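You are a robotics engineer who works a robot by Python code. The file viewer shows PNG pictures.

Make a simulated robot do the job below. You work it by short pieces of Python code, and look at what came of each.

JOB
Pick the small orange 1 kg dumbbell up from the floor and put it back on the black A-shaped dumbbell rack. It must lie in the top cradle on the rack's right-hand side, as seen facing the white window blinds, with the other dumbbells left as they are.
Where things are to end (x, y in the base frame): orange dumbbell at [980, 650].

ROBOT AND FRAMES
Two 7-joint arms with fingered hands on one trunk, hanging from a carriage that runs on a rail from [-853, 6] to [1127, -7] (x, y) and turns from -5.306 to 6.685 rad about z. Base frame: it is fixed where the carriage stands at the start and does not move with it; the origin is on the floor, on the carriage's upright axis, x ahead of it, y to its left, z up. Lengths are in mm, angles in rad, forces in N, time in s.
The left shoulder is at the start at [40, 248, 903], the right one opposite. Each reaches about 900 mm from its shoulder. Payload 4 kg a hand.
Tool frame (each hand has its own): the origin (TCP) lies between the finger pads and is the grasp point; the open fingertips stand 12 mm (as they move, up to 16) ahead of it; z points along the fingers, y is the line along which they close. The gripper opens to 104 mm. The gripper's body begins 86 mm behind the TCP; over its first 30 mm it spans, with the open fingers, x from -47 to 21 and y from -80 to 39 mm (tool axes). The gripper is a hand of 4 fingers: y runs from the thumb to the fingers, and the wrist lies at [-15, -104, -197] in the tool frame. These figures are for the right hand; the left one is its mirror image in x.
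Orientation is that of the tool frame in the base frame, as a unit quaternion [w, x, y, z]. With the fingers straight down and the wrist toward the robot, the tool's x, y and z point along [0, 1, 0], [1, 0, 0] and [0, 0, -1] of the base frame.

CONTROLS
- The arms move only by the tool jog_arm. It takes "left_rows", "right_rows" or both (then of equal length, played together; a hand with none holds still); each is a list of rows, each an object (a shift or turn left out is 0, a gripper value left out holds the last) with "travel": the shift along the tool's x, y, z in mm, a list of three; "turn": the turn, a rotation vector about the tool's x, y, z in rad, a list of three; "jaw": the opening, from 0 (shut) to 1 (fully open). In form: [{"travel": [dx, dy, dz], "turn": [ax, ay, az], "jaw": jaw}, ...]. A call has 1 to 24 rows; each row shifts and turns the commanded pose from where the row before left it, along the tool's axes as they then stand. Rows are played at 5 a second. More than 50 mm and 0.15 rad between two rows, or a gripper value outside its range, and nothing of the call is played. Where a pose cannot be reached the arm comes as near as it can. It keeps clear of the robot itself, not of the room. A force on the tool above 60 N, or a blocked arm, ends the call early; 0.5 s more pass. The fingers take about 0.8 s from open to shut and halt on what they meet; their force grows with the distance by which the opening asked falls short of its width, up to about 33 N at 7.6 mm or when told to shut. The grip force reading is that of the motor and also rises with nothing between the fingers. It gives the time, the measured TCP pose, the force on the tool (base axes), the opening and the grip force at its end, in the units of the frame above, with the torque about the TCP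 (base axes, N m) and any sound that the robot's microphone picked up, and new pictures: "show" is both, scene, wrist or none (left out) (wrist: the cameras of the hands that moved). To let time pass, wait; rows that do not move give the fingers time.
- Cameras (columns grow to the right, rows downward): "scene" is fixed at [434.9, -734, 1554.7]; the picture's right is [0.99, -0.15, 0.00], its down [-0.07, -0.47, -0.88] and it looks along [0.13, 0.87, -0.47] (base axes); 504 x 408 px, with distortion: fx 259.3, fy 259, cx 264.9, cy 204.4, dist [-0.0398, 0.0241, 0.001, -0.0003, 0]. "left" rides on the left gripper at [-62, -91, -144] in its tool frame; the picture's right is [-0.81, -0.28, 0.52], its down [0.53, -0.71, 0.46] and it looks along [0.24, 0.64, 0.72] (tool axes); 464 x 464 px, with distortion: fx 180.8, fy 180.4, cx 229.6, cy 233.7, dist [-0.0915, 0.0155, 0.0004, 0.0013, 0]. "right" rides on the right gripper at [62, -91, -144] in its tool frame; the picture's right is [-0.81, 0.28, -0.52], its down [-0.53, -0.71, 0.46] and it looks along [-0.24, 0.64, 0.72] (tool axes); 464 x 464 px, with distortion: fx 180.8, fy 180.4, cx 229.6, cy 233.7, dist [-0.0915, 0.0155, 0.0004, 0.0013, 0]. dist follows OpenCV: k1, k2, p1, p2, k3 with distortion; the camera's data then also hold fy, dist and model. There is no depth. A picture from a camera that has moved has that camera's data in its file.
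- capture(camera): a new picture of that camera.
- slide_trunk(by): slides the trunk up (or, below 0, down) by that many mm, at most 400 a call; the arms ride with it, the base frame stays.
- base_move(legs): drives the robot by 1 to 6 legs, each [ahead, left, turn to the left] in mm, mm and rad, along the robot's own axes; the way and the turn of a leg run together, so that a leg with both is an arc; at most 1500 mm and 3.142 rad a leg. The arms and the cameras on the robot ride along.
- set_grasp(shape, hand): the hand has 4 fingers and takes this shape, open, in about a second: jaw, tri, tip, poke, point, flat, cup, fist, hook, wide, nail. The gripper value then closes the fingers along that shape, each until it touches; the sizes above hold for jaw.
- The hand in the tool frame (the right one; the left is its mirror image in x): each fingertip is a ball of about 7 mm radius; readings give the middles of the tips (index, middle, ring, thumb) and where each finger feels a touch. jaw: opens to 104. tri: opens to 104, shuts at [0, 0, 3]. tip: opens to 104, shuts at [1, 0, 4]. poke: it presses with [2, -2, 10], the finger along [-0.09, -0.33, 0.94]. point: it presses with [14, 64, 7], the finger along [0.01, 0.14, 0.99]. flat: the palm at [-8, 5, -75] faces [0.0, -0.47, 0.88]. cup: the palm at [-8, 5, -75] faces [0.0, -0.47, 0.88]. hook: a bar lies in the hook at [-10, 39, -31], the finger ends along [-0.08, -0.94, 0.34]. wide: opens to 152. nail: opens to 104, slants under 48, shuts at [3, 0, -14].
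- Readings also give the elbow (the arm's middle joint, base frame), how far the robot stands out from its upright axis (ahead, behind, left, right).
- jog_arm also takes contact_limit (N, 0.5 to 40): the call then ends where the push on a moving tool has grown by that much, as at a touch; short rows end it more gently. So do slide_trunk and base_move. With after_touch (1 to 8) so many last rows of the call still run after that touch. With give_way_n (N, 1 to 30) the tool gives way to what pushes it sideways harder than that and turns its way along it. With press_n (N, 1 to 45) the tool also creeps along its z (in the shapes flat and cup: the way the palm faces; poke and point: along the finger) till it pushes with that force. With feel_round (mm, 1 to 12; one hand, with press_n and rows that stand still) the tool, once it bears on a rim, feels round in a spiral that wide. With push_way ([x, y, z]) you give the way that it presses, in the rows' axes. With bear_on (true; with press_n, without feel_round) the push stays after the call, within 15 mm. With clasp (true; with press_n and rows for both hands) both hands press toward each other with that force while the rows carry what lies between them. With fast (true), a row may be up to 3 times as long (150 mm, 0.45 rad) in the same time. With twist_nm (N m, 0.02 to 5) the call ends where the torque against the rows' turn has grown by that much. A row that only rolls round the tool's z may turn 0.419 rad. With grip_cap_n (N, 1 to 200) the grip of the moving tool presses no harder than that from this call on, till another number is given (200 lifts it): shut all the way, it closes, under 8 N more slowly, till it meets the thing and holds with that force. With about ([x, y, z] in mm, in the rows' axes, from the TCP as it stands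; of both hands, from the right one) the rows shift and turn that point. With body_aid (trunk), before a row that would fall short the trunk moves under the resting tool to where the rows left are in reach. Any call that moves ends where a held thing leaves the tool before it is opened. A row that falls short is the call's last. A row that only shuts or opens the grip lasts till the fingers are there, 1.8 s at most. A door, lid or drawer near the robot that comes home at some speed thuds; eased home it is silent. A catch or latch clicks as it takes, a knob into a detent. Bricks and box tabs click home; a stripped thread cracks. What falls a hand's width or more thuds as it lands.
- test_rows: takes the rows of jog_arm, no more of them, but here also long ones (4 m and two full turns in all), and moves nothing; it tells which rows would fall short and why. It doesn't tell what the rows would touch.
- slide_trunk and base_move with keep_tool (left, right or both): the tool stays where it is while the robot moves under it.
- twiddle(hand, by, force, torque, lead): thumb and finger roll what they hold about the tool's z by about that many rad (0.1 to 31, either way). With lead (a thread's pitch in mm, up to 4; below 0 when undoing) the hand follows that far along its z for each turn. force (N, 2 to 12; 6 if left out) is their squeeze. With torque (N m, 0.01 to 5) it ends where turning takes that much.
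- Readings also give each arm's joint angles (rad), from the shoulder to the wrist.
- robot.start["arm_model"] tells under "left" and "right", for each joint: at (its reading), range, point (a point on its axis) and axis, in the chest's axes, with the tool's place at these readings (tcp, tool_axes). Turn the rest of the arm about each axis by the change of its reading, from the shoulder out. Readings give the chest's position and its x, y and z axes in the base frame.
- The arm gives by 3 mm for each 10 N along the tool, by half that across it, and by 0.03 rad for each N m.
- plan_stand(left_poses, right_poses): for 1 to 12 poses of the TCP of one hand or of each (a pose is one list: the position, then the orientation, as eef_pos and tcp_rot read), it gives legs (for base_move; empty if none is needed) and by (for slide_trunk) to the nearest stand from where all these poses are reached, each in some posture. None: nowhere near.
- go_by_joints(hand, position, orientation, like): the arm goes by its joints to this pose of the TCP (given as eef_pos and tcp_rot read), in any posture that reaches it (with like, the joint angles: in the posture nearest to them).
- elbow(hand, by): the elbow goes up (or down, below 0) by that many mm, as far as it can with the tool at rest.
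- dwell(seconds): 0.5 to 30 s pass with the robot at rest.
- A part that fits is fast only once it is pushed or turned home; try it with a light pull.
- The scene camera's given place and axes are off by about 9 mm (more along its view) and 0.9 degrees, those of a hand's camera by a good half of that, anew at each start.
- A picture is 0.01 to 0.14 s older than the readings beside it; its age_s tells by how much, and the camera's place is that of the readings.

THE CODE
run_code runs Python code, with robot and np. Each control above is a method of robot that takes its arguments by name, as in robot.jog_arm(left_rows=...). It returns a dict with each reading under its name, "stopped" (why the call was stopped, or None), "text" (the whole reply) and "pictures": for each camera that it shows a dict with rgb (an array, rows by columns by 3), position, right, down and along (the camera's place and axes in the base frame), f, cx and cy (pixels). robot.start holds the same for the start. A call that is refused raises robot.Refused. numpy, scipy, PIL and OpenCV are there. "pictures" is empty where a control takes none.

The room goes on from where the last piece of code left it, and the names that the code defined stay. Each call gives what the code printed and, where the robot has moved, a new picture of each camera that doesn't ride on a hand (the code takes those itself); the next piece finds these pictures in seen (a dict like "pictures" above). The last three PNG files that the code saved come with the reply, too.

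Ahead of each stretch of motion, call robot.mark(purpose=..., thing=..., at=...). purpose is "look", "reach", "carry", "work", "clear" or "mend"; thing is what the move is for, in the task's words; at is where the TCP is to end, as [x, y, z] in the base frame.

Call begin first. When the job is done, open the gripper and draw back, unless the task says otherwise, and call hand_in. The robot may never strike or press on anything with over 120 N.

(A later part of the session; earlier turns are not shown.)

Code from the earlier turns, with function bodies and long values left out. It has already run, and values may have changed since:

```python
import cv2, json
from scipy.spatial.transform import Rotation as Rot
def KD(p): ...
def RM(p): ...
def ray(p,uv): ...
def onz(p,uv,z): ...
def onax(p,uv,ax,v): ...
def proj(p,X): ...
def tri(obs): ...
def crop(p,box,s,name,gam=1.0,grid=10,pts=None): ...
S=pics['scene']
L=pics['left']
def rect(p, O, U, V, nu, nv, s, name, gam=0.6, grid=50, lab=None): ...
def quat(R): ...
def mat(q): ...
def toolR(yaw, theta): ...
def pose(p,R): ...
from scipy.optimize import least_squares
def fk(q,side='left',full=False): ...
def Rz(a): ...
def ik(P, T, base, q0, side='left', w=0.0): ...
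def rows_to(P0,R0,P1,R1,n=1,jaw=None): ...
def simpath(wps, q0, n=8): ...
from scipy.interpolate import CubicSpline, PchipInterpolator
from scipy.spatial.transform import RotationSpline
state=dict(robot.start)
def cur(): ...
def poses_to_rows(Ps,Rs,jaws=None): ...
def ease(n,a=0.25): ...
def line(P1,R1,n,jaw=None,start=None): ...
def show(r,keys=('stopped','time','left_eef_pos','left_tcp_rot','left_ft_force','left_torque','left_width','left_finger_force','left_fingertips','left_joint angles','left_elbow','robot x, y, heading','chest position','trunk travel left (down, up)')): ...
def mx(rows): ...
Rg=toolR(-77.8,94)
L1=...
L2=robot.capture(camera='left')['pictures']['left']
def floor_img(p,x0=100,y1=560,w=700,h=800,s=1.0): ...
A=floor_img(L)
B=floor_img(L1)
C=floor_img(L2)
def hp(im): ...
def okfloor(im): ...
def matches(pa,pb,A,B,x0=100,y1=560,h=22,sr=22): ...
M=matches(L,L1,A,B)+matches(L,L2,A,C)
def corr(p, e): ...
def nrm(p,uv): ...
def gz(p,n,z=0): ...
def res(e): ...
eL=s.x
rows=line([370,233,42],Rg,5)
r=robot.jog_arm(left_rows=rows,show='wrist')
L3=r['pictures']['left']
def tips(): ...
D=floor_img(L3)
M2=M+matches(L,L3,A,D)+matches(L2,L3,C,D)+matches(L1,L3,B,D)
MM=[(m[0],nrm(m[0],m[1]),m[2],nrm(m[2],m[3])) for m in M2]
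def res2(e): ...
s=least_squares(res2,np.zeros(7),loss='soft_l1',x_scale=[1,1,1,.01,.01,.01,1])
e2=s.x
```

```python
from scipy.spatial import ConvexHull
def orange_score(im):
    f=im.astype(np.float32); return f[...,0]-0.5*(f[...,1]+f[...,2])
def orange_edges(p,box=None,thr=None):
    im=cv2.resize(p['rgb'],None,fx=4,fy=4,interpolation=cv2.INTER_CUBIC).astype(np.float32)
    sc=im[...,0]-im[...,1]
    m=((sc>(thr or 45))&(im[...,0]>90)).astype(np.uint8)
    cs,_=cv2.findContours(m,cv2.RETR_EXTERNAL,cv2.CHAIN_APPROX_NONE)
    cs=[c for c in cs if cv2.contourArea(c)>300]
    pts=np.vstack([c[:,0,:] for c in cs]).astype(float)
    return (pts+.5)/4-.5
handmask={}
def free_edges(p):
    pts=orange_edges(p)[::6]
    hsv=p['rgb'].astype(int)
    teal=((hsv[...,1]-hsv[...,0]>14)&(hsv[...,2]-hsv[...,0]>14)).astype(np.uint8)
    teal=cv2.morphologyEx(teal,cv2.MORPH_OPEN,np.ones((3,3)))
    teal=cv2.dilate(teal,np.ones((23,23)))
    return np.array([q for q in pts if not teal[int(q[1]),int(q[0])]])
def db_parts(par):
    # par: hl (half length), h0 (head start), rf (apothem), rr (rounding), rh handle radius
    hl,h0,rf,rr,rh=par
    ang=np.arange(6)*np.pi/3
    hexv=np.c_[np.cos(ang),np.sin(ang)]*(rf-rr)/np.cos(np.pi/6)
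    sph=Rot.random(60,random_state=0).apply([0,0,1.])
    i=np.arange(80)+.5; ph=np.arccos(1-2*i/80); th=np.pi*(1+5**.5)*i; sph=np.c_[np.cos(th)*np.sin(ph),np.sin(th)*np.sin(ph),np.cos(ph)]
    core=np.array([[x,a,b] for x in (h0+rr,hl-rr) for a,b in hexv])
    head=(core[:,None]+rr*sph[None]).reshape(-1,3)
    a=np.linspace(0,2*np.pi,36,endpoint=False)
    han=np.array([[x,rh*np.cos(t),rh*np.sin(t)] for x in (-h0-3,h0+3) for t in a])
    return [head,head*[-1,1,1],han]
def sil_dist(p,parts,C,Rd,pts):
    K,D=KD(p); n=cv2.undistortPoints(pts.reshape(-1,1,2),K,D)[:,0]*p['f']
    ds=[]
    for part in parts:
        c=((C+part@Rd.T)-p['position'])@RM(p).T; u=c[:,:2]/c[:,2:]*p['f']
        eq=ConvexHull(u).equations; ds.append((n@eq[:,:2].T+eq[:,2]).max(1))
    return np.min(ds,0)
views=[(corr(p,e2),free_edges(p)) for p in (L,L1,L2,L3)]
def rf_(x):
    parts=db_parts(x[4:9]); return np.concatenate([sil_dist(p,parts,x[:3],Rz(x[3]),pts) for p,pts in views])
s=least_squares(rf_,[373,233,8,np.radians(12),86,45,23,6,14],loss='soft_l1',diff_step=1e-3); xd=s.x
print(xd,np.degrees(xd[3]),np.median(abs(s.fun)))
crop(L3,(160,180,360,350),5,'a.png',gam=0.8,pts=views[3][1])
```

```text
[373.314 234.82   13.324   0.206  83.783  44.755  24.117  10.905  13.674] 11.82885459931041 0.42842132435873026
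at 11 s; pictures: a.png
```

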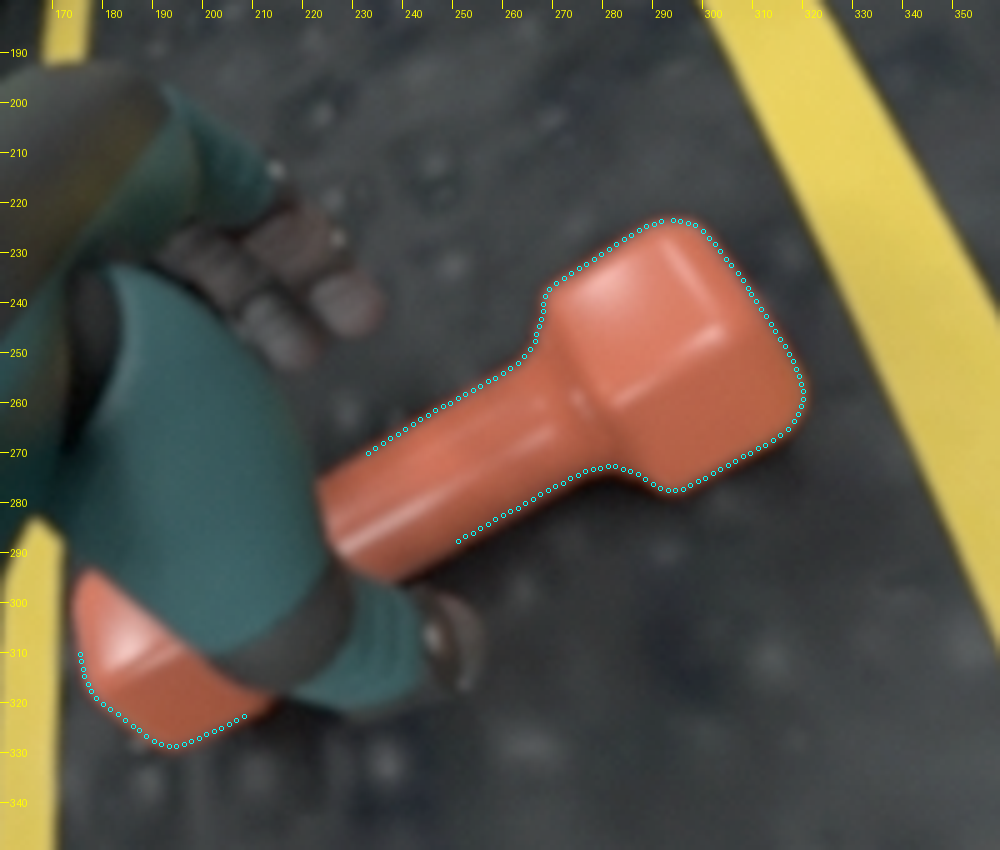

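```python
Pc,Rc=cur()
tgt=np.array([370.3,234,9.0])
rows=line(tgt,Rc,5)
up={'travel':(Rc.T@np.array([0,0,4.0])).tolist()}
print(robot.test_rows(left_rows=rows)['text'])
r=robot.jog_arm(left_rows=rows,contact_limit=3,show='wrist'); show(r); print(r['text'][:400])
L4=r['pictures']['left']
crop(L4,(160,180,360,350),5,'a.png',gam=0.8,pts=proj(corr(L4,e2),tips()))
```

```text
every row is in reach
left fingertips at the last pose, as now bent (base frame): [[373.0, 196.0, 3.0], [390.0, 198.0, 3.0], [406.0, 202.0, 7.0], [362.0, 274.0, 10.0]]
stopped stopped in row 5 (left hand): the force on the tool changed by as much as was asked; the commanded pose now lies on the row's line, as far along as the tool got
time 13.2
left_eef_pos [370.3, 235.4, 13.1]
left_tcp_rot [-0.032, 0.994, 0.105, -0.004]
left_ft_force [-0.4, -0.3, 1.2]
left_torque [-0.01, -0.02, 0.0]
left_width 64.3
left_finger_force 0.1
left_fingertips [[-6.1, 39.5, 4.3], [11.1, 38.8, 4.5], [27.5, 39.9, -0.2], [-0.3, -40.1, 2.7]]
left_joint angles [0.131, 0.367, -1.691, 0.476, 0.23, 0.463, 0.113]
left_elbow [339.1, 333.1, 569.9]
robot x, y, heading [255.8, 0.2, -0.0]
chest position [258.6, -2.2, 881.3]
trunk travel left (down, up) [-3.0, 760.0]
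left_touch [[-10.3, 41.9, 12.8], [7.0, 39.4, 11.5], None, None]
left joints allow a turn about the tool's z of [0.524, -2.094]
stopped in row 5 (left hand) the force on the tool changed by as much as was asked; the commanded pose now lies on the row's line, as far along as the tool got
time: 13.2
left_eef_pos: [370.3, 235.4, 13.1]
left_tcp_rot: [-0.032, 0.994, 0.105, -0.004]
left_ft_force: [-0.4, -0.3, 1.2]
left_torque: [-0.01, -0.02, 0.0]
left_width: 64.3
left_finger_force: 0.1
left_shape: jaw
left_fingertips: [[-6.1, 39.5, 4.3], [11.1, 38.8, 4.5], [27.5, 39.9, -0.2], [-0.3, -40.1, 2.7]]
left_touch: [[-10.3, 41.9, 12.8], [7.0, 39.4, 11.5], -, -]
left_joint angles: [0.131, 0.367
at 13 s; pictures: scene, a.png
```

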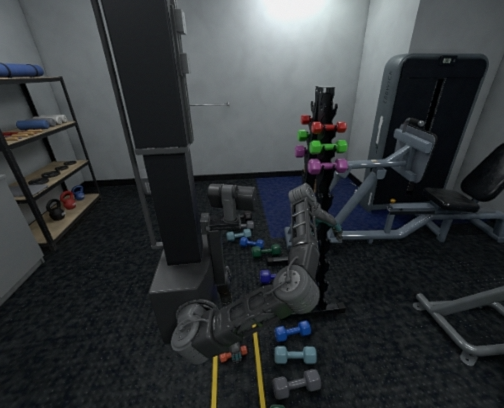

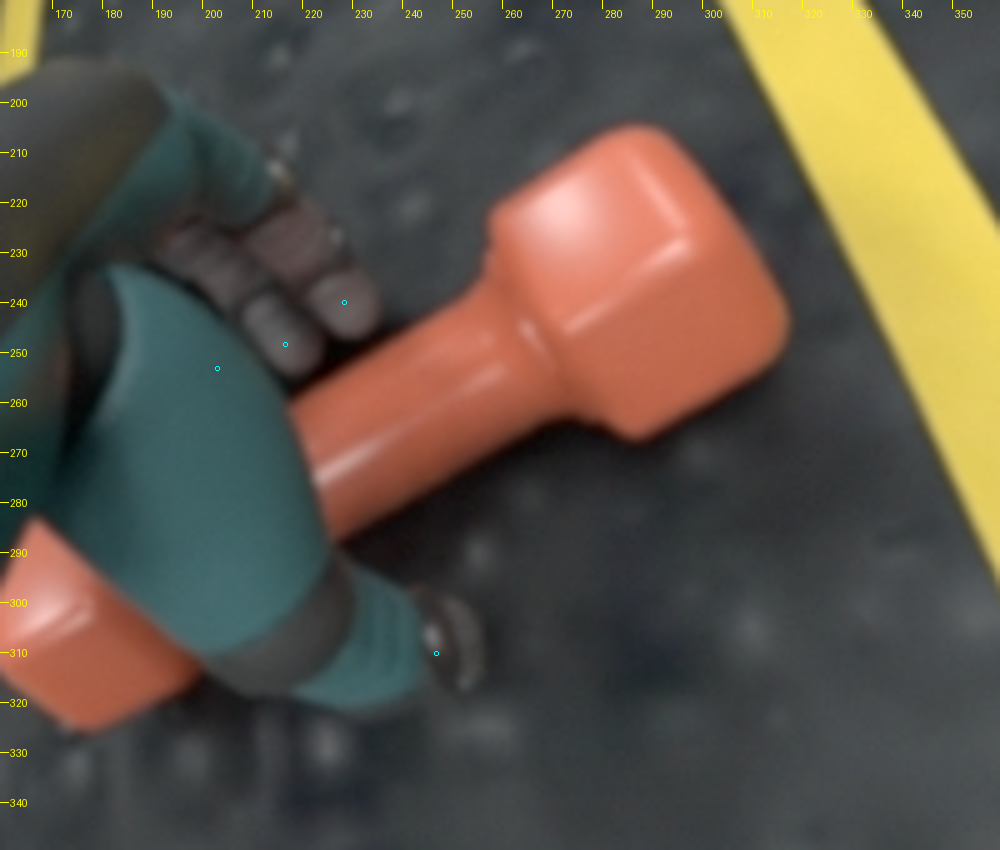

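```python
Pc,Rc=cur()
rows=[{'travel':(Rc.T@np.array([0,-0.5,3.0])).tolist(),'jaw':0.55},{'jaw':0.35},{'jaw':0.0},{'jaw':0.0}]
r=robot.jog_arm(left_rows=rows,show='wrist'); show(r)
L5=r['pictures']['left']
crop(L5,(140,180,340,350),5,'a.png',gam=0.8,pts=proj(corr(L5,e2),tips()))
```

```text
stopped None
time 16.1
left_eef_pos [370.5, 234.7, 16.4]
left_tcp_rot [-0.033, 0.994, 0.104, -0.004]
left_ft_force [-0.6, 0.1, -2.9]
left_torque [-0.05, 0.09, -0.08]
left_width 10.6
left_finger_force 33.0
left_fingertips [[-5.6, 9.6, 4.4], [9.9, 10.1, 3.8], [26.9, 11.6, 0.1], [-1.6, -18.4, 1.9]]
left_joint angles [0.133, 0.386, -1.688, 0.515, 0.23, 0.442, 0.106]
left_elbow [333.6, 338.1, 571.3]
robot x, y, heading [255.7, 0.2, -0.0]
chest position [258.3, -2.5, 881.4]
trunk travel left (down, up) [-3.0, 760.0]
left_mean force [0.17, -0.64, -0.5]
left_touch [[-6.0, 8.4, 1.3], [9.9, 5.8, 1.3], [27.5, 6.8, -2.1], [-0.4, -15.8, -2.6]]
right_mean force [0.15, 0.04, -0.38]
left joints allow a turn about the tool's z of [0.698, -2.269]
at 16 s; pictures: scene, a.png
```

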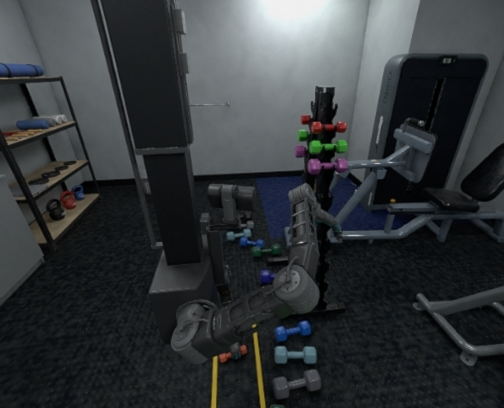

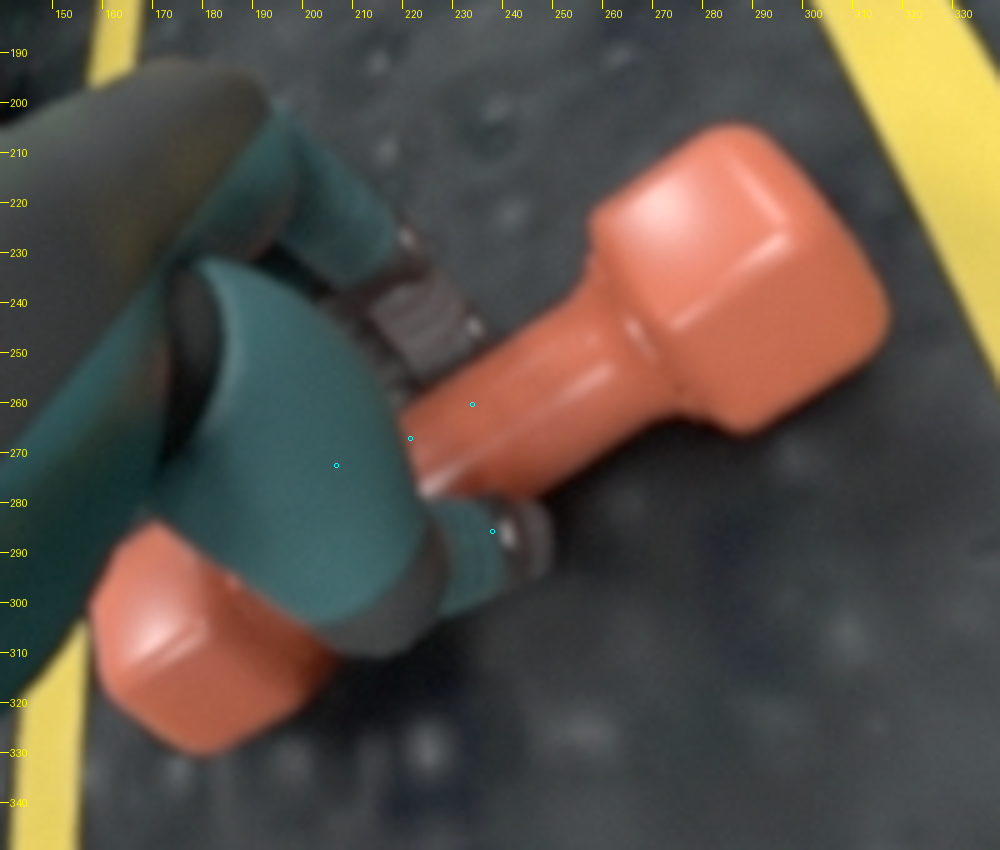

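```python
def spline(Pw,Rw,n,wrot=300.):
    Pw=np.array(Pw,float)
    d=[max(np.linalg.norm(Pw[i+1]-Pw[i]),wrot*np.linalg.norm(Rot.from_matrix(Rw[i].T@Rw[i+1]).as_rotvec())) for i in range(len(Pw)-1)]
    t=np.r_[0,np.cumsum(d)];t/=t[-1]
    cs=CubicSpline(t,Pw,bc_type='natural'); rs=RotationSpline(t,Rot.from_matrix(Rw))
    s=np.clip(ease(n,0.1),0,1)
    return list(cs(s)),list(rs(s).as_matrix())
Pc,Rc=cur()
Pl=np.array([385,245,150.]);Rl=toolR(-70,92)
lift=poses_to_rows(*spline([Pc,Pc+[1,1,50],Pl],[Rc,Rc,Rl],6))
Ps,Rs=spline([Pl,[560,340,340],[700,440,680],[720,510,1020]],[Rl,toolR(-20,75),toolR(35,48),toolR(75,25)],18)
arc=poses_to_rows(Ps,Rs)
print(mx(lift),mx(arc))
t=robot.test_rows(left_rows=lift+arc); print(t['text'])
if 'every row is in reach' in t['text']:
    robot.mark(purpose='carry',thing='orange dumbbell',at=[980,650,1360])
    r=robot.jog_arm(left_rows=lift,show='wrist'); show(r)
    L6=r['pictures']['left']
    crop(L6,(140,180,340,350),5,'a.png',gam=0.8,pts=proj(corr(L6,e2),tips()))
```

```text
(np.float64(23.649445031558148), np.float64(0.04761891508252148)) (np.float64(61.27719155927835), np.float64(0.2054762646799965))
left hand would fall short: row 18, 19, 20, 21 (row 18: joint 4 at its end (1 is at the shoulder); short by 51.0 mm and 0.122 rad; another posture of the arm reaches the last pose; with body_aid the robot looks for a place from which the rows are in reach)
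left fingertips at the last pose, as now bent (base frame): [[724.0, 513.0, 1030.0], [709.0, 517.0, 1030.0], [692.0, 519.0, 1034.0], [717.0, 501.0, 1005.0]]
at 16 s; pictures: scene
```

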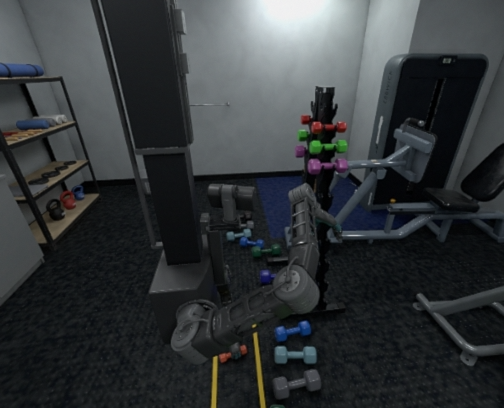

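```python
Pl=np.array([395,250,150.]);Rl=toolR(-66,91)
lift=poses_to_rows(*spline([Pc,Pc+[1,1,50],Pl],[Rc,Rc,Rl],6))
WP=[[570,325,270],[735,415,500],[760,475,770],[740,510,1020]]
WR=[toolR(-10,75),toolR(45,52),toolR(70,35),toolR(78,25)]
Ps,Rs=spline([Pl]+WP,[Rl]+WR,18)
sh=np.array([299,246,881.])
print([round(np.linalg.norm(P+R@[15,-104,-197]-sh)) for P,R in zip(Ps,Rs)])
arc=poses_to_rows(Ps,Rs)
print(mx(lift),mx(poses_to_rows(*spline([Pl]+WP,[Rl]+WR,24))))
t=robot.test_rows(left_rows=lift+arc); print(t['text'])
if 'every row is in reach' in t['text']:
    robot.mark(purpose='carry',thing='orange dumbbell',at=[980,650,1360])
    r=robot.jog_arm(left_rows=lift,show='wrist'); show(r)
    L6=r['pictures']['left']
    crop(L6,(140,180,340,350),5,'a.png',gam=0.8,pts=proj(corr(L6,e2),tips()))
```

```text
[546, 541, 531, 519, 503, 482, 459, 437, 420, 410, 403, 397, 391, 385, 380, 379, 385, 396, 404]
(np.float64(24.287110186444323), np.float64(0.07075232911423548)) (np.float64(52.59929139572381), np.float64(0.1838487310929785))
every row is in reach
left fingertips at the last pose, as now bent (base frame): [[745.0, 514.0, 1030.0], [729.0, 517.0, 1030.0], [712.0, 518.0, 1033.0], [738.0, 501.0, 1005.0]]
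stopped None
time 17.8
left_eef_pos [393.6, 248.9, 150.9]
left_tcp_rot [-0.009, 0.978, 0.209, 0.001]
left_ft_force [0.5, 0.1, -9.5]
left_torque [-0.04, -0.04, 0.0]
left_width 10.1
left_finger_force 33.0
left_fingertips [[-4.8, 9.9, 4.7], [10.5, 8.9, 3.9], [27.6, 11.3, -0.3], [-1.6, -18.4, 1.9]]
left_joint angles [-0.073, 0.934, -1.285, 1.463, 0.307, 0.072, -0.014]
left_elbow [287.5, 489.4, 663.0]
robot x, y, heading [255.8, 0.2, -0.0]
chest position [258.4, -2.5, 881.4]
trunk travel left (down, up) [-3.0, 760.0]
left_touch [[-5.8, 7.6, 0.1], [10.3, 5.8, 1.0], [26.9, 6.6, -3.6], [-1.8, -15.9, -1.3]]
left joints allow a turn about the tool's z of [4.189, -1.222]
at 18 s; pictures: scene, a.png
```

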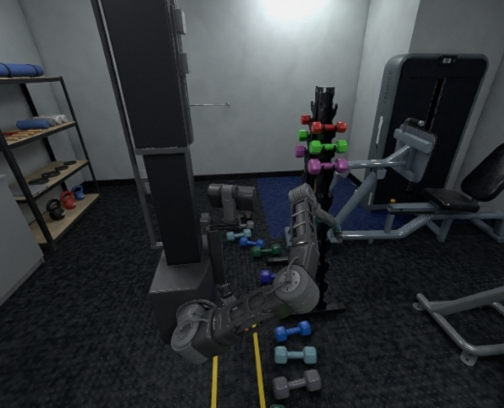

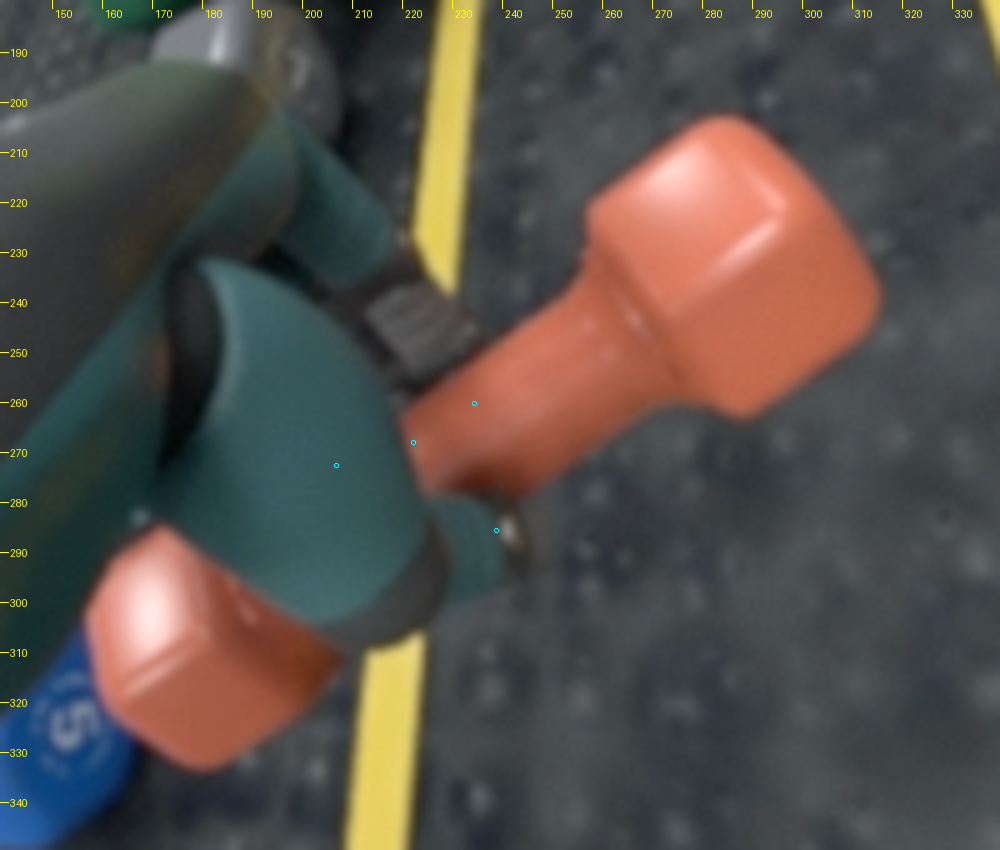

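```python
Pc,Rc=cur()
rows=poses_to_rows(*spline([Pc,WP[0],WP[1]],[Rc,WR[0],WR[1]],19)); print(mx(rows))
t=robot.test_rows(left_rows=rows); print(t['text'])
if 'every row is in reach' in t['text']:
    r=robot.jog_arm(left_rows=rows,show='wrist'); show(r)
    L7=r['pictures']['left']; P7=cur()
    if not r['stopped']:
        r=robot.slide_trunk(by=400); show(r)
        L8=robot.capture(camera='left')['pictures']['left']; P8=cur()
        R8=robot.capture(camera='right')['pictures']['right']
        crop(L7,(0,0,464,464),2,'a.png',gam=0.7,grid=50)
        crop(L8,(0,0,464,464),2,'b.png',gam=0.7,grid=50)
```

```text
(np.float64(35.61799480975188), np.float64(0.11832132586448052))
every row is in reach
left fingertips at the last pose, as now bent (base frame): [[748.0, 419.0, 502.0], [736.0, 430.0, 502.0], [724.0, 441.0, 506.0], [729.0, 404.0, 486.0]]
stopped None
time 23.7
left_eef_pos [737.4, 415.2, 498.6]
left_tcp_rot [0.123, 0.36, 0.875, 0.3]
left_ft_force [-0.4, 0.3, -10.0]
left_torque [0.03, -0.06, 0.0]
left_width 8.9
left_finger_force 33.2
left_fingertips [[-6.2, 7.7, 4.0], [13.8, 7.3, 3.0], [27.0, 10.0, -1.2], [1.0, -20.0, 2.4]]
left_joint angles [-0.3, 0.243, -0.035, 2.032, -0.934, -1.005, 1.218]
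left_elbow [235.8, 326.1, 570.7]
robot x, y, heading [255.7, 0.2, -0.0]
chest position [258.3, -1.7, 880.6]
trunk travel left (down, up) [-3.0, 760.0]
left_touch [[-8.0, 6.6, -1.1], [13.4, 3.5, 0.0], [25.7, 6.6, -3.9], [-0.6, -17.2, -4.1]]
left joints allow a turn about the tool's z of [1.745, -1.047]
stopped None
time 29.1
left_eef_pos [737.9, 414.7, 897.1]
left_tcp_rot [0.123, 0.36, 0.875, 0.3]
left_ft_force [0.2, 0.8, -9.9]
left_torque [0.08, -0.07, 0.01]
left_width 9.7
left_finger_force 33.4
left_fingertips [[-6.3, 7.5, 3.9], [8.2, 7.7, 3.9], [27.0, 10.0, -1.2], [-0.8, -18.8, 2.0]]
left_joint angles [-0.298, 0.244, -0.037, 2.033, -0.932, -1.009, 1.216]
left_elbow [234.0, 326.1, 970.8]
robot x, y, heading [255.7, 0.2, -0.0]
chest position [258.3, -2.4, 1280.2]
trunk travel left (down, up) [-403.0, 360.0]
left_touch [[-6.6, 7.0, -1.0], [8.2, 4.0, 0.1], [26.8, 5.9, -3.9], [-1.4, -16.5, -4.2]]
at 29 s; pictures: scene, a.png, b.png
```

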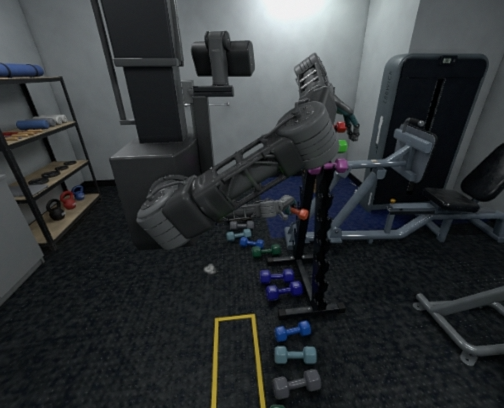

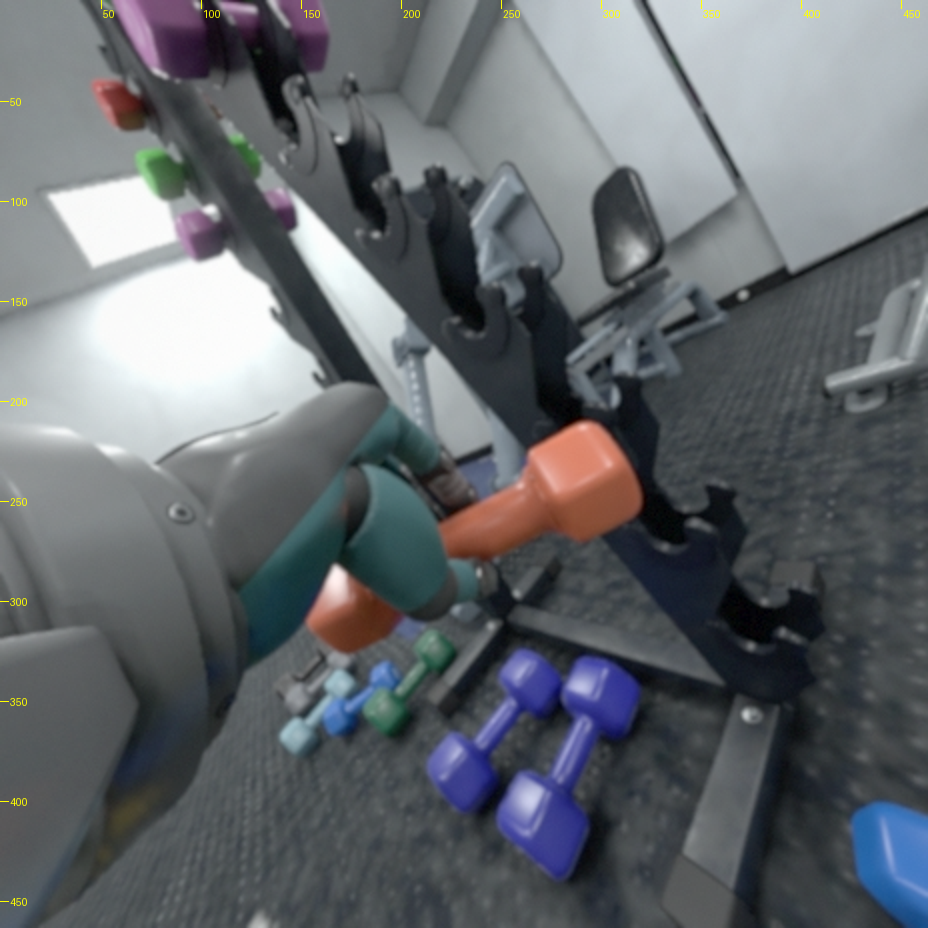

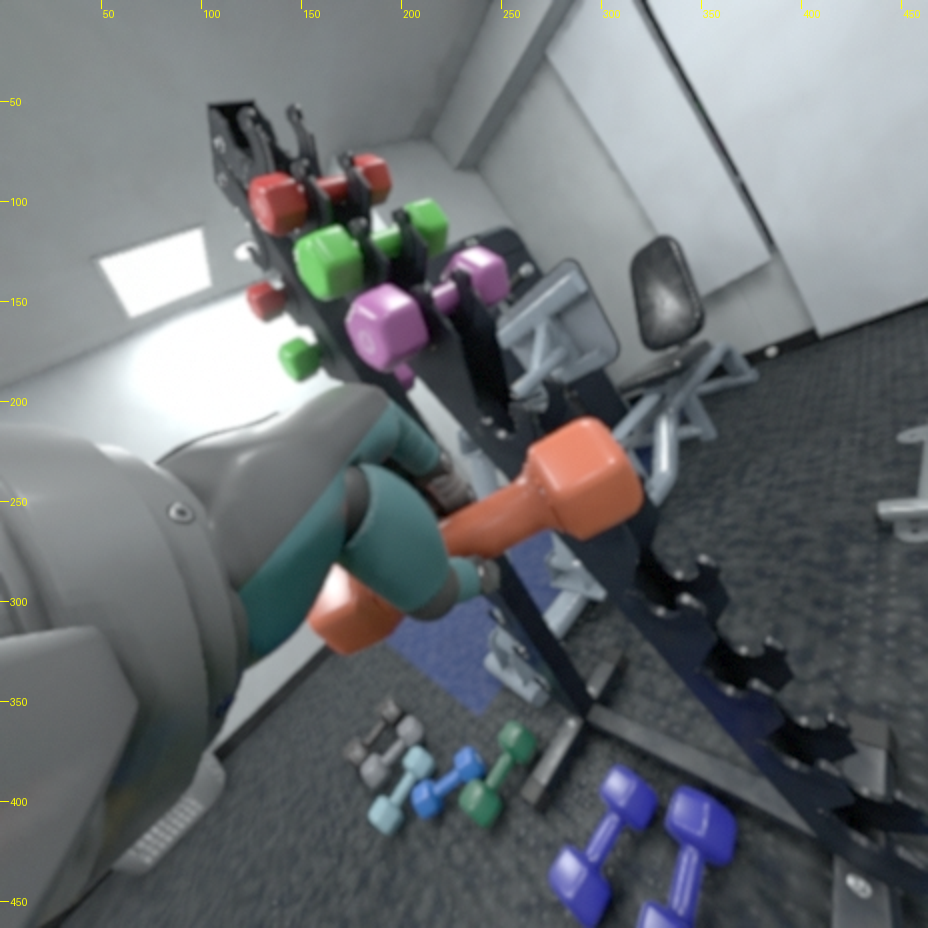

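```python
for nme,a,b in [('red near',(139,101),(316,127.3)),('red far',(184,88),(341,126.3)),('green near',(164,130),(315,146.6)),('purple near',(193,162),(314,166)),('purple far',(239,137),(341,165)),('prong far',(147,53),(336,103.5))]:
    print(nme,tri([(corr(L8,e2),a),(S,b)]))
Pc,Rc=cur()
rows=poses_to_rows(*spline([Pc,[760,470,1170],[740,510,1420]],[Rc,WR[2],WR[3]],15)); print(mx(rows))
t=robot.test_rows(left_rows=rows); print(t['text'])
```

```text
red near (array([ 919.062,  645.235, 1262.489]), [7.3, 7.3])
red far (array([1061.646,  643.636, 1266.454]), [8.2, 8.2])
green near (array([ 914.848,  624.233, 1162.162]), [8.1, 8.1])
purple near (array([ 910.537,  599.503, 1058.657]), [8.3, 8.3])
purple far (array([1071.166,  594.122, 1060.334]), [8.0, 8.0])
prong far (array([1019.528,  640.307, 1384.169]), [4.0, 4.0])
(np.float64(38.43092227679796), np.float64(0.07843332147714586))
every row is in reach
left fingertips at the last pose, as now bent (base frame): [[748.0, 514.0, 1428.0], [734.0, 516.0, 1427.0], [714.0, 518.0, 1432.0], [740.0, 503.0, 1404.0]]
at 29 s; pictures: scene
```

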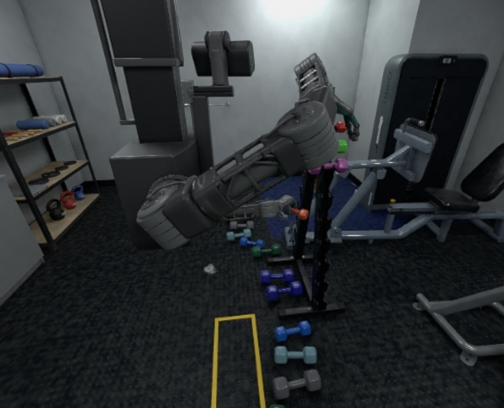

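```python
r=robot.jog_arm(left_rows=rows,show='wrist'); show(r)
L9=r['pictures']['left']; P9=cur()
crop(L9,(0,0,464,464),2,'a.png',gam=0.7,grid=50)
rect(corr(L9,e2),(950,800,1500),(0,-1,0),(0,0,-1),260,300,3.5,'b.png',gam=0.5,grid=50);
```

```text
stopped None
time 33.3
left_eef_pos [740.2, 510.2, 1423.2]
left_tcp_rot [0.055, 0.091, 0.838, 0.536]
left_ft_force [-0.7, 0.0, -10.0]
left_torque [0.12, -0.02, -0.02]
left_width 9.8
left_finger_force 33.2
left_fingertips [[-5.8, 6.8, 3.0], [10.2, 5.8, 2.8], [26.8, 8.9, -1.5], [-2.0, -18.5, 1.5]]
left_joint angles [0.801, 0.326, -0.037, 2.051, -1.164, -1.48, 0.346]
left_elbow [540.1, 351.2, 1088.7]
robot x, y, heading [255.7, 0.2, -0.0]
chest position [257.9, -2.4, 1283.1]
trunk travel left (down, up) [-403.0, 360.0]
left_touch [[-6.6, 7.7, -2.3], [10.1, 2.6, -0.6], [26.3, 3.4, -5.1], [-2.2, -17.6, -5.1]]
left joints allow a turn about the tool's z of [1.571, -2.793]
at 33 s; pictures: scene, a.png, b.png
```

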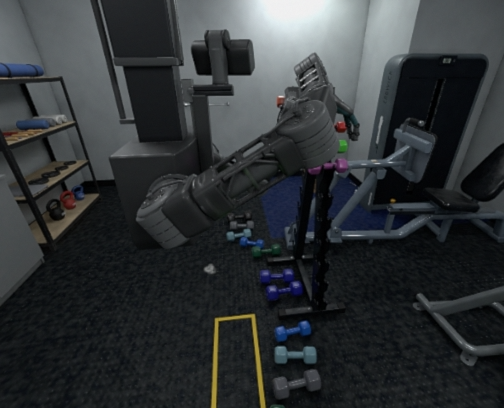

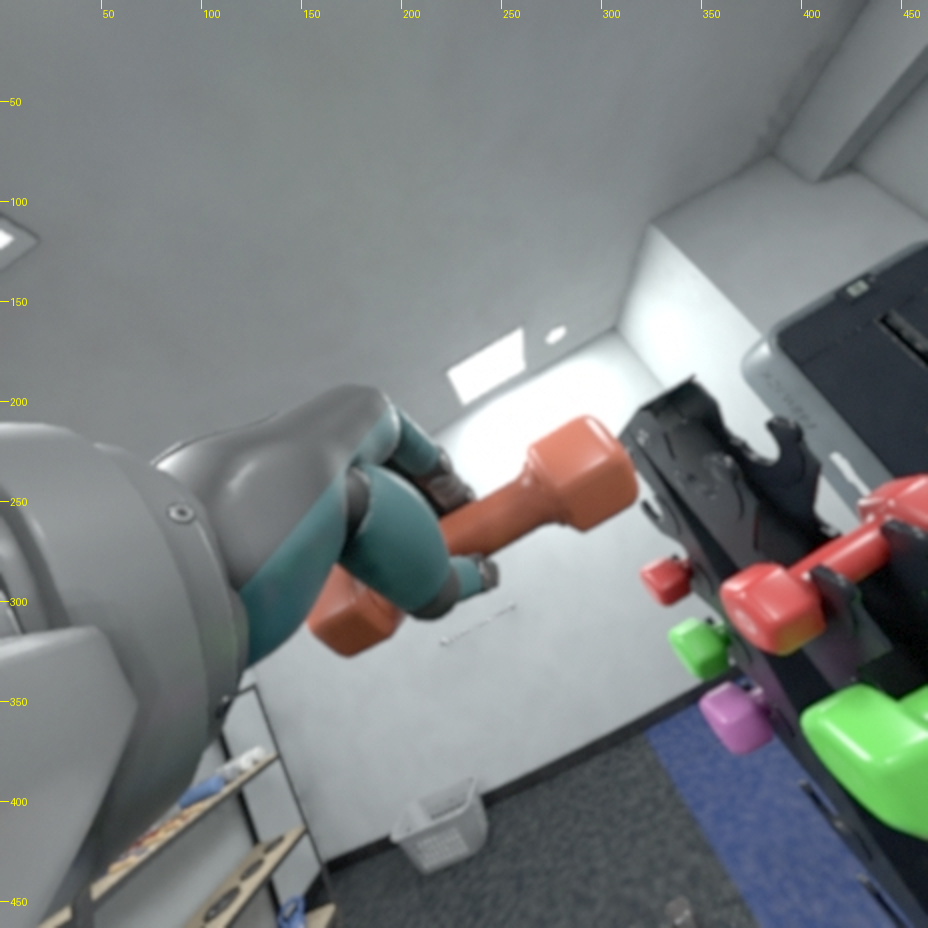

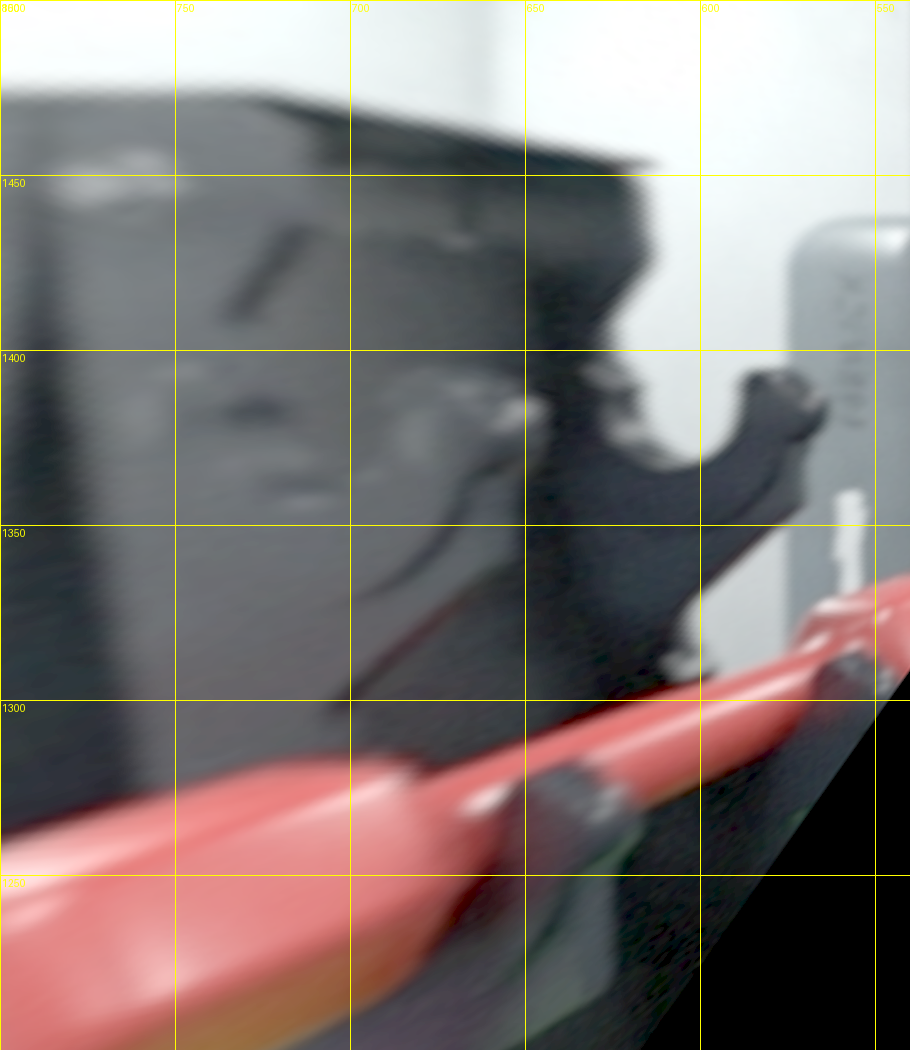

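```python
crop(L9,(300,175,464,335),6,'a.png',gam=0.5)
crop(L8,(90,35,210,150),8,'b.png',gam=0.5)
crop(L7,(110,20,290,190),5,'c.png',gam=0.5)
```

```text
at 33 s; pictures: a.png, b.png, c.png
```

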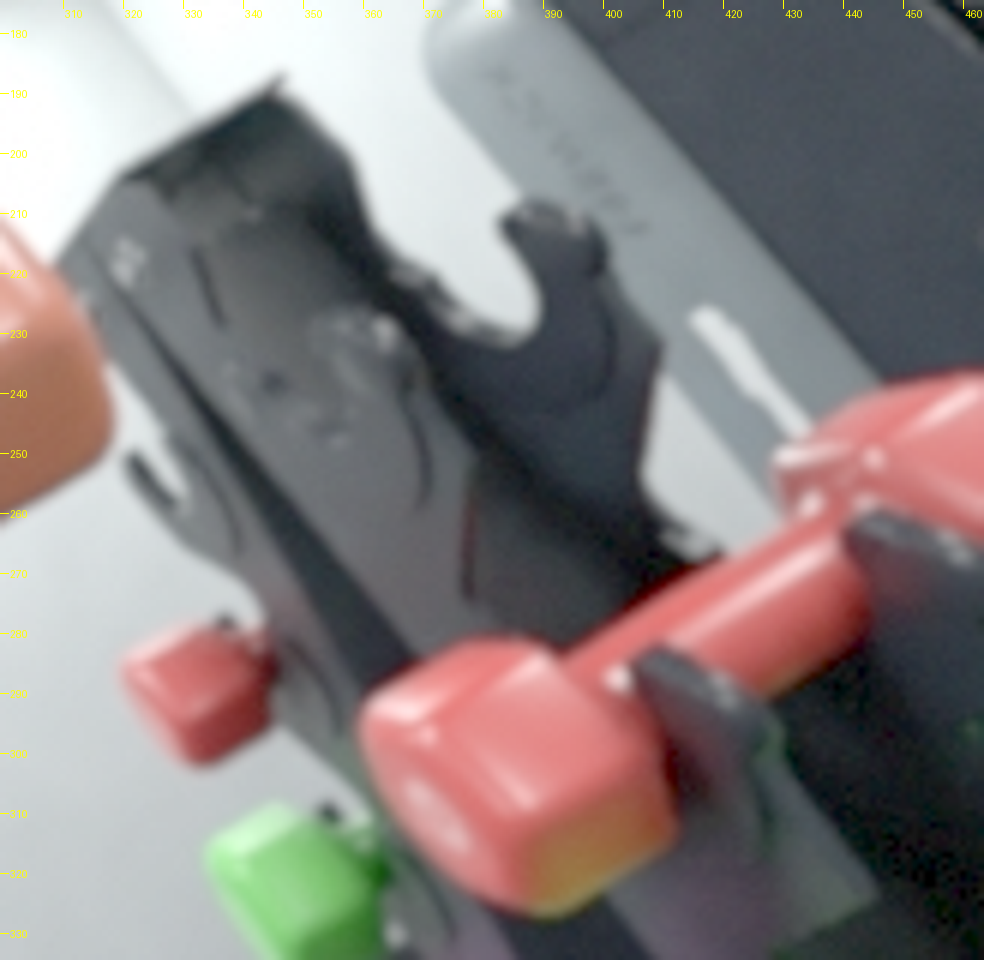

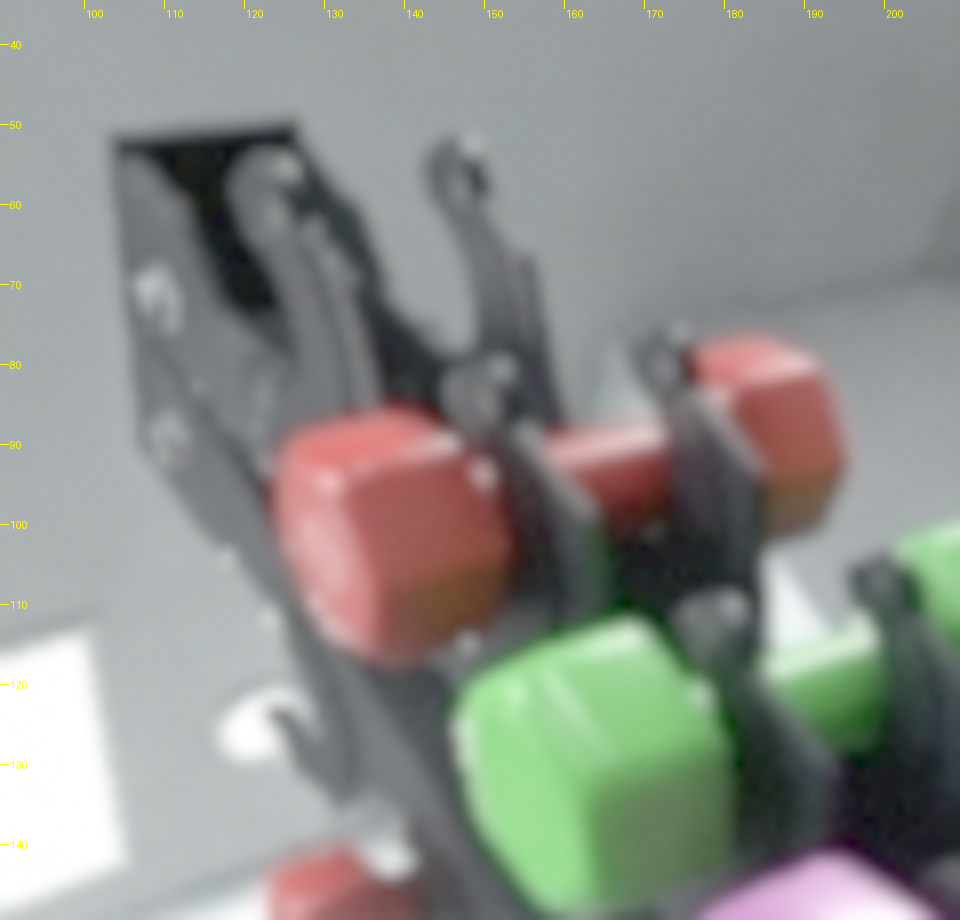

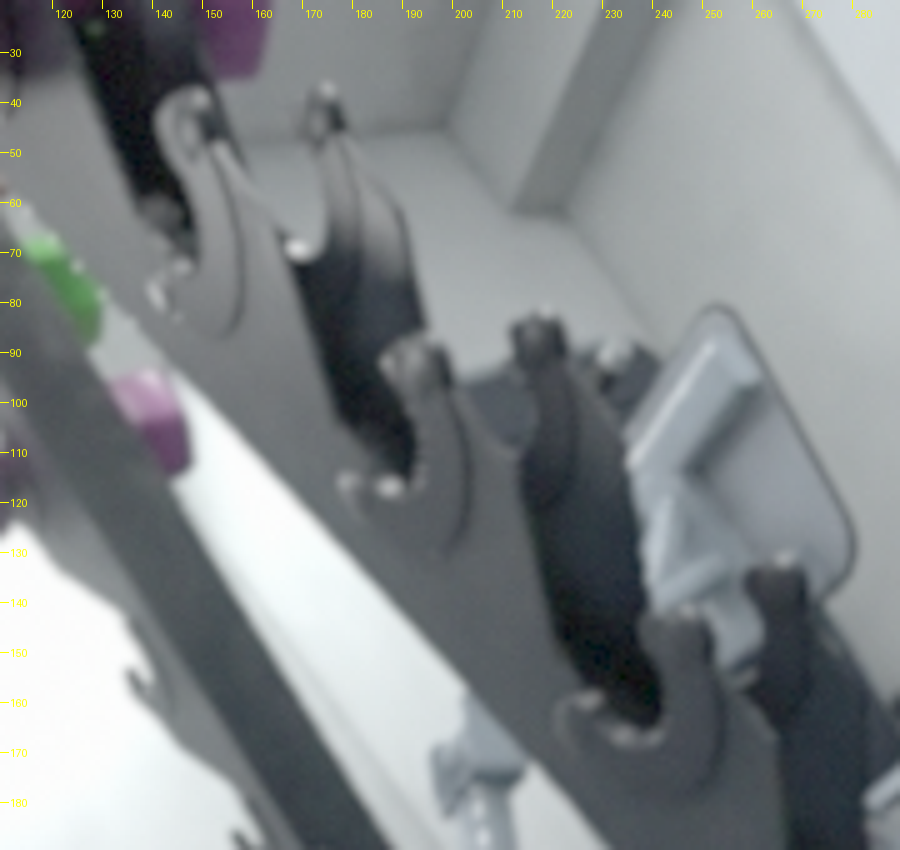

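```python
MM=[(m[0],nrm(m[0],m[1]),m[2],nrm(m[2],m[3])) for m in M2]
def res3(e):
    cache={id(p):corr(p,e) for p in (L,L1,L2,L3)}
    r=[(gz(cache[id(a)],na,e[6])-gz(cache[id(b)],nb,e[6]))[:2]/1.5 for a,na,b,nb in MM]
    return np.r_[np.ravel(r)*0.3,e[:2]/3.0,e[2]/6,e[3:6]/0.006,(e[6]+2)/2]
s=least_squares(res3,np.zeros(7),loss='soft_l1',x_scale=[1,1,1,.01,.01,.01,1]); e3=s.x
print(e3[:3],np.degrees(e3[3:6]),e3[6],np.median(abs(s.fun[:-7]))*5)
feat={'far prong':((146.5,55),(391,213)),'near prong':((123,56.5),(359.5,230)),'top far corner':((126.5,49.5),(347,187)),'top near corner':((103.3,51),(319,203.5)),
'red prong near':((149.5,82),(413,286)),'red prong far':((173,78),(450,263)),'plate far corner':((156,67),(409.5,231.5)),'bolt':((109,71),(321,218))}
for nm,e in (('e2',e2),('e3',e3)):
    print(nm)
    for k,(a,b) in feat.items(): print(' ',k,tri([(corr(L8,e),a),(corr(L9,e),b)]))
def inhand(p,PR,e,par,x0=(3,-4,-7,0,0,0)):
    P,R=PR; pts=free_edges(p); uvc=proj(p,P)[0]; pts=pts[np.linalg.norm(pts-uvc,axis=1)<100]
    pc=corr(p,e); parts=db_parts(par)
    def f(x): return sil_dist(pc,parts,P+R@x[:3],R@Rot.from_rotvec([0,x[4],x[5]]).as_matrix()@Rot.from_rotvec([x[3],0,0]).as_matrix(),pts)
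    best=None
    for roll in (0,0.35,0.7):
        x=np.array(x0,float)+1e-2; x[3]=roll+1e-2
        s=least_squares(f,x,loss='soft_l1',diff_step=None,x_scale=[1,1,1,.05,.02,.02])
        if best is None or s.cost<best.cost: best=s
    return best.x,np.median(abs(best.fun))
views=[(corr(p,e3),free_edges(p)) for p in (L,L1,L2,L3,L4)]
s=least_squares(rf_,[373,233,18,np.radians(12),86,45,23,6,14],loss='soft_l1',diff_step=1e-3); xd3=s.x; print(xd3)
for nm,e,par in (('e2',e2,xd[4:]),('e3',e3,xd3[4:])):
    for p,PR in ((L7,P7),(L8,P8),(L9,P9)):
        x,err=inhand(p,PR,e,par); print(nm,x[:3],np.degrees(x[3:]),round(err,2))
```

```text
[-5.666 -6.199 -6.662] [-0.018 -0.486  0.345] -4.079575159743235 1.1138170371131224
e2
  far prong (array([1008.901,  646.206, 1381.931]), [4.2, 4.2])
  near prong (array([ 945.336,  646.008, 1385.237]), [4.0, 4.0])
  top far corner (array([1012.149,  702.535, 1469.772]), [2.7, 2.7])
  top near corner (array([ 942.943,  700.886, 1469.211]), [4.5, 4.5])
  red prong near (array([ 945.169,  620.305, 1281.008]), [3.7, 3.7])
  red prong far (array([1012.37 ,  621.211, 1279.834]), [4.6, 4.6])
  plate far corner (array([1010.865,  644.496, 1341.804]), [3.2, 3.2])
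  bolt (array([ 942.132,  736.36 , 1445.388]), [3.5, 3.5])
e3
  far prong (array([1003.79 ,  636.689, 1386.301]), [1.5, 1.5])
  near prong (array([ 940.918,  636.919, 1389.608]), [1.4, 1.4])
  top far corner (array([1007.309,  693.111, 1473.793]), [0.1, 0.1])
  top near corner (array([ 938.864,  692.191, 1473.521]), [2.0, 2.0])
  red prong near (array([ 940.493,  610.914, 1285.915]), [1.1, 1.1])
  red prong far (array([1007.047,  611.61 , 1284.919]), [1.9, 1.9])
  plate far corner (array([1005.646,  634.86 , 1346.418]), [0.5, 0.5])
  bolt (array([ 937.966,  727.359, 1449.701]), [1.1, 1.1])
[371.217 235.237  27.806   0.207  81.907  43.966  23.611  10.505  13.279]
e2 [-0.057 11.668 13.88 ] [38.639  2.744  4.203] 0.65
e2 [-0.282  4.672 -2.983] [-0.714 12.707  0.583] 0.89
e2 [-2.409 13.596 20.603] [35.899  5.183  0.243] 1.68
e3 [-1.795  9.022  0.199] [39.967  2.553  4.182] 0.63
e3 [ -1.911   2.336 -16.071] [-0.522 12.409  0.697] 0.81
e3 [-4.092 10.989  6.8  ] [35.517  5.164  0.267] 1.6
at 33 s; pictures: none, as the robot has not moved
```

```python
Pc,Rc=cur()
t=robot.test_rows(left_rows=line([740,665,1410],toolR(90,20),6)+line([740,665,1360],toolR(90,20),2,start=(np.array([740,665,1410.]),toolR(90,20))));print(t['text'])
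r=robot.base_move(legs=[[234,-1.5,0]]); show(r)
L10=robot.capture(camera='left')['pictures']['left']; P10=cur()
crop(L10,(0,0,464,464),2,'a.png',gam=0.7,grid=50)
crop(L10,(140,170,360,400),4,'b.png',gam=0.5)
```

```text
every row is in reach
left fingertips at the last pose, as now bent (base frame): [[746.0, 669.0, 1364.0], [730.0, 668.0, 1363.0], [713.0, 666.0, 1367.0], [742.0, 659.0, 1340.0]]
stopped None
time 35.7
left_eef_pos [970.6, 508.1, 1421.9]
left_tcp_rot [0.056, 0.091, 0.837, 0.536]
left_ft_force [1.0, -0.4, -10.3]
left_torque [0.16, 0.02, -0.01]
left_width 9.0
left_finger_force 33.3
left_fingertips [[-6.7, 5.6, 2.2], [11.2, 0.8, 0.8], [27.2, 3.5, -2.0], [-1.2, -13.3, 0.0]]
left_joint angles [0.799, 0.326, -0.037, 2.053, -1.162, -1.48, 0.344]
left_elbow [771.9, 347.3, 1091.0]
robot x, y, heading [489.6, -8.8, 0.001]
chest position [490.3, -4.1, 1282.0]
trunk travel left (down, up) [-405.0, 358.0]
left_touch [[-7.8, 7.4, -6.0], [9.7, 4.7, -8.6], [29.0, 13.6, -19.2], [-2.2, -13.7, -10.8]]
at 36 s; pictures: scene, a.png, b.png
```

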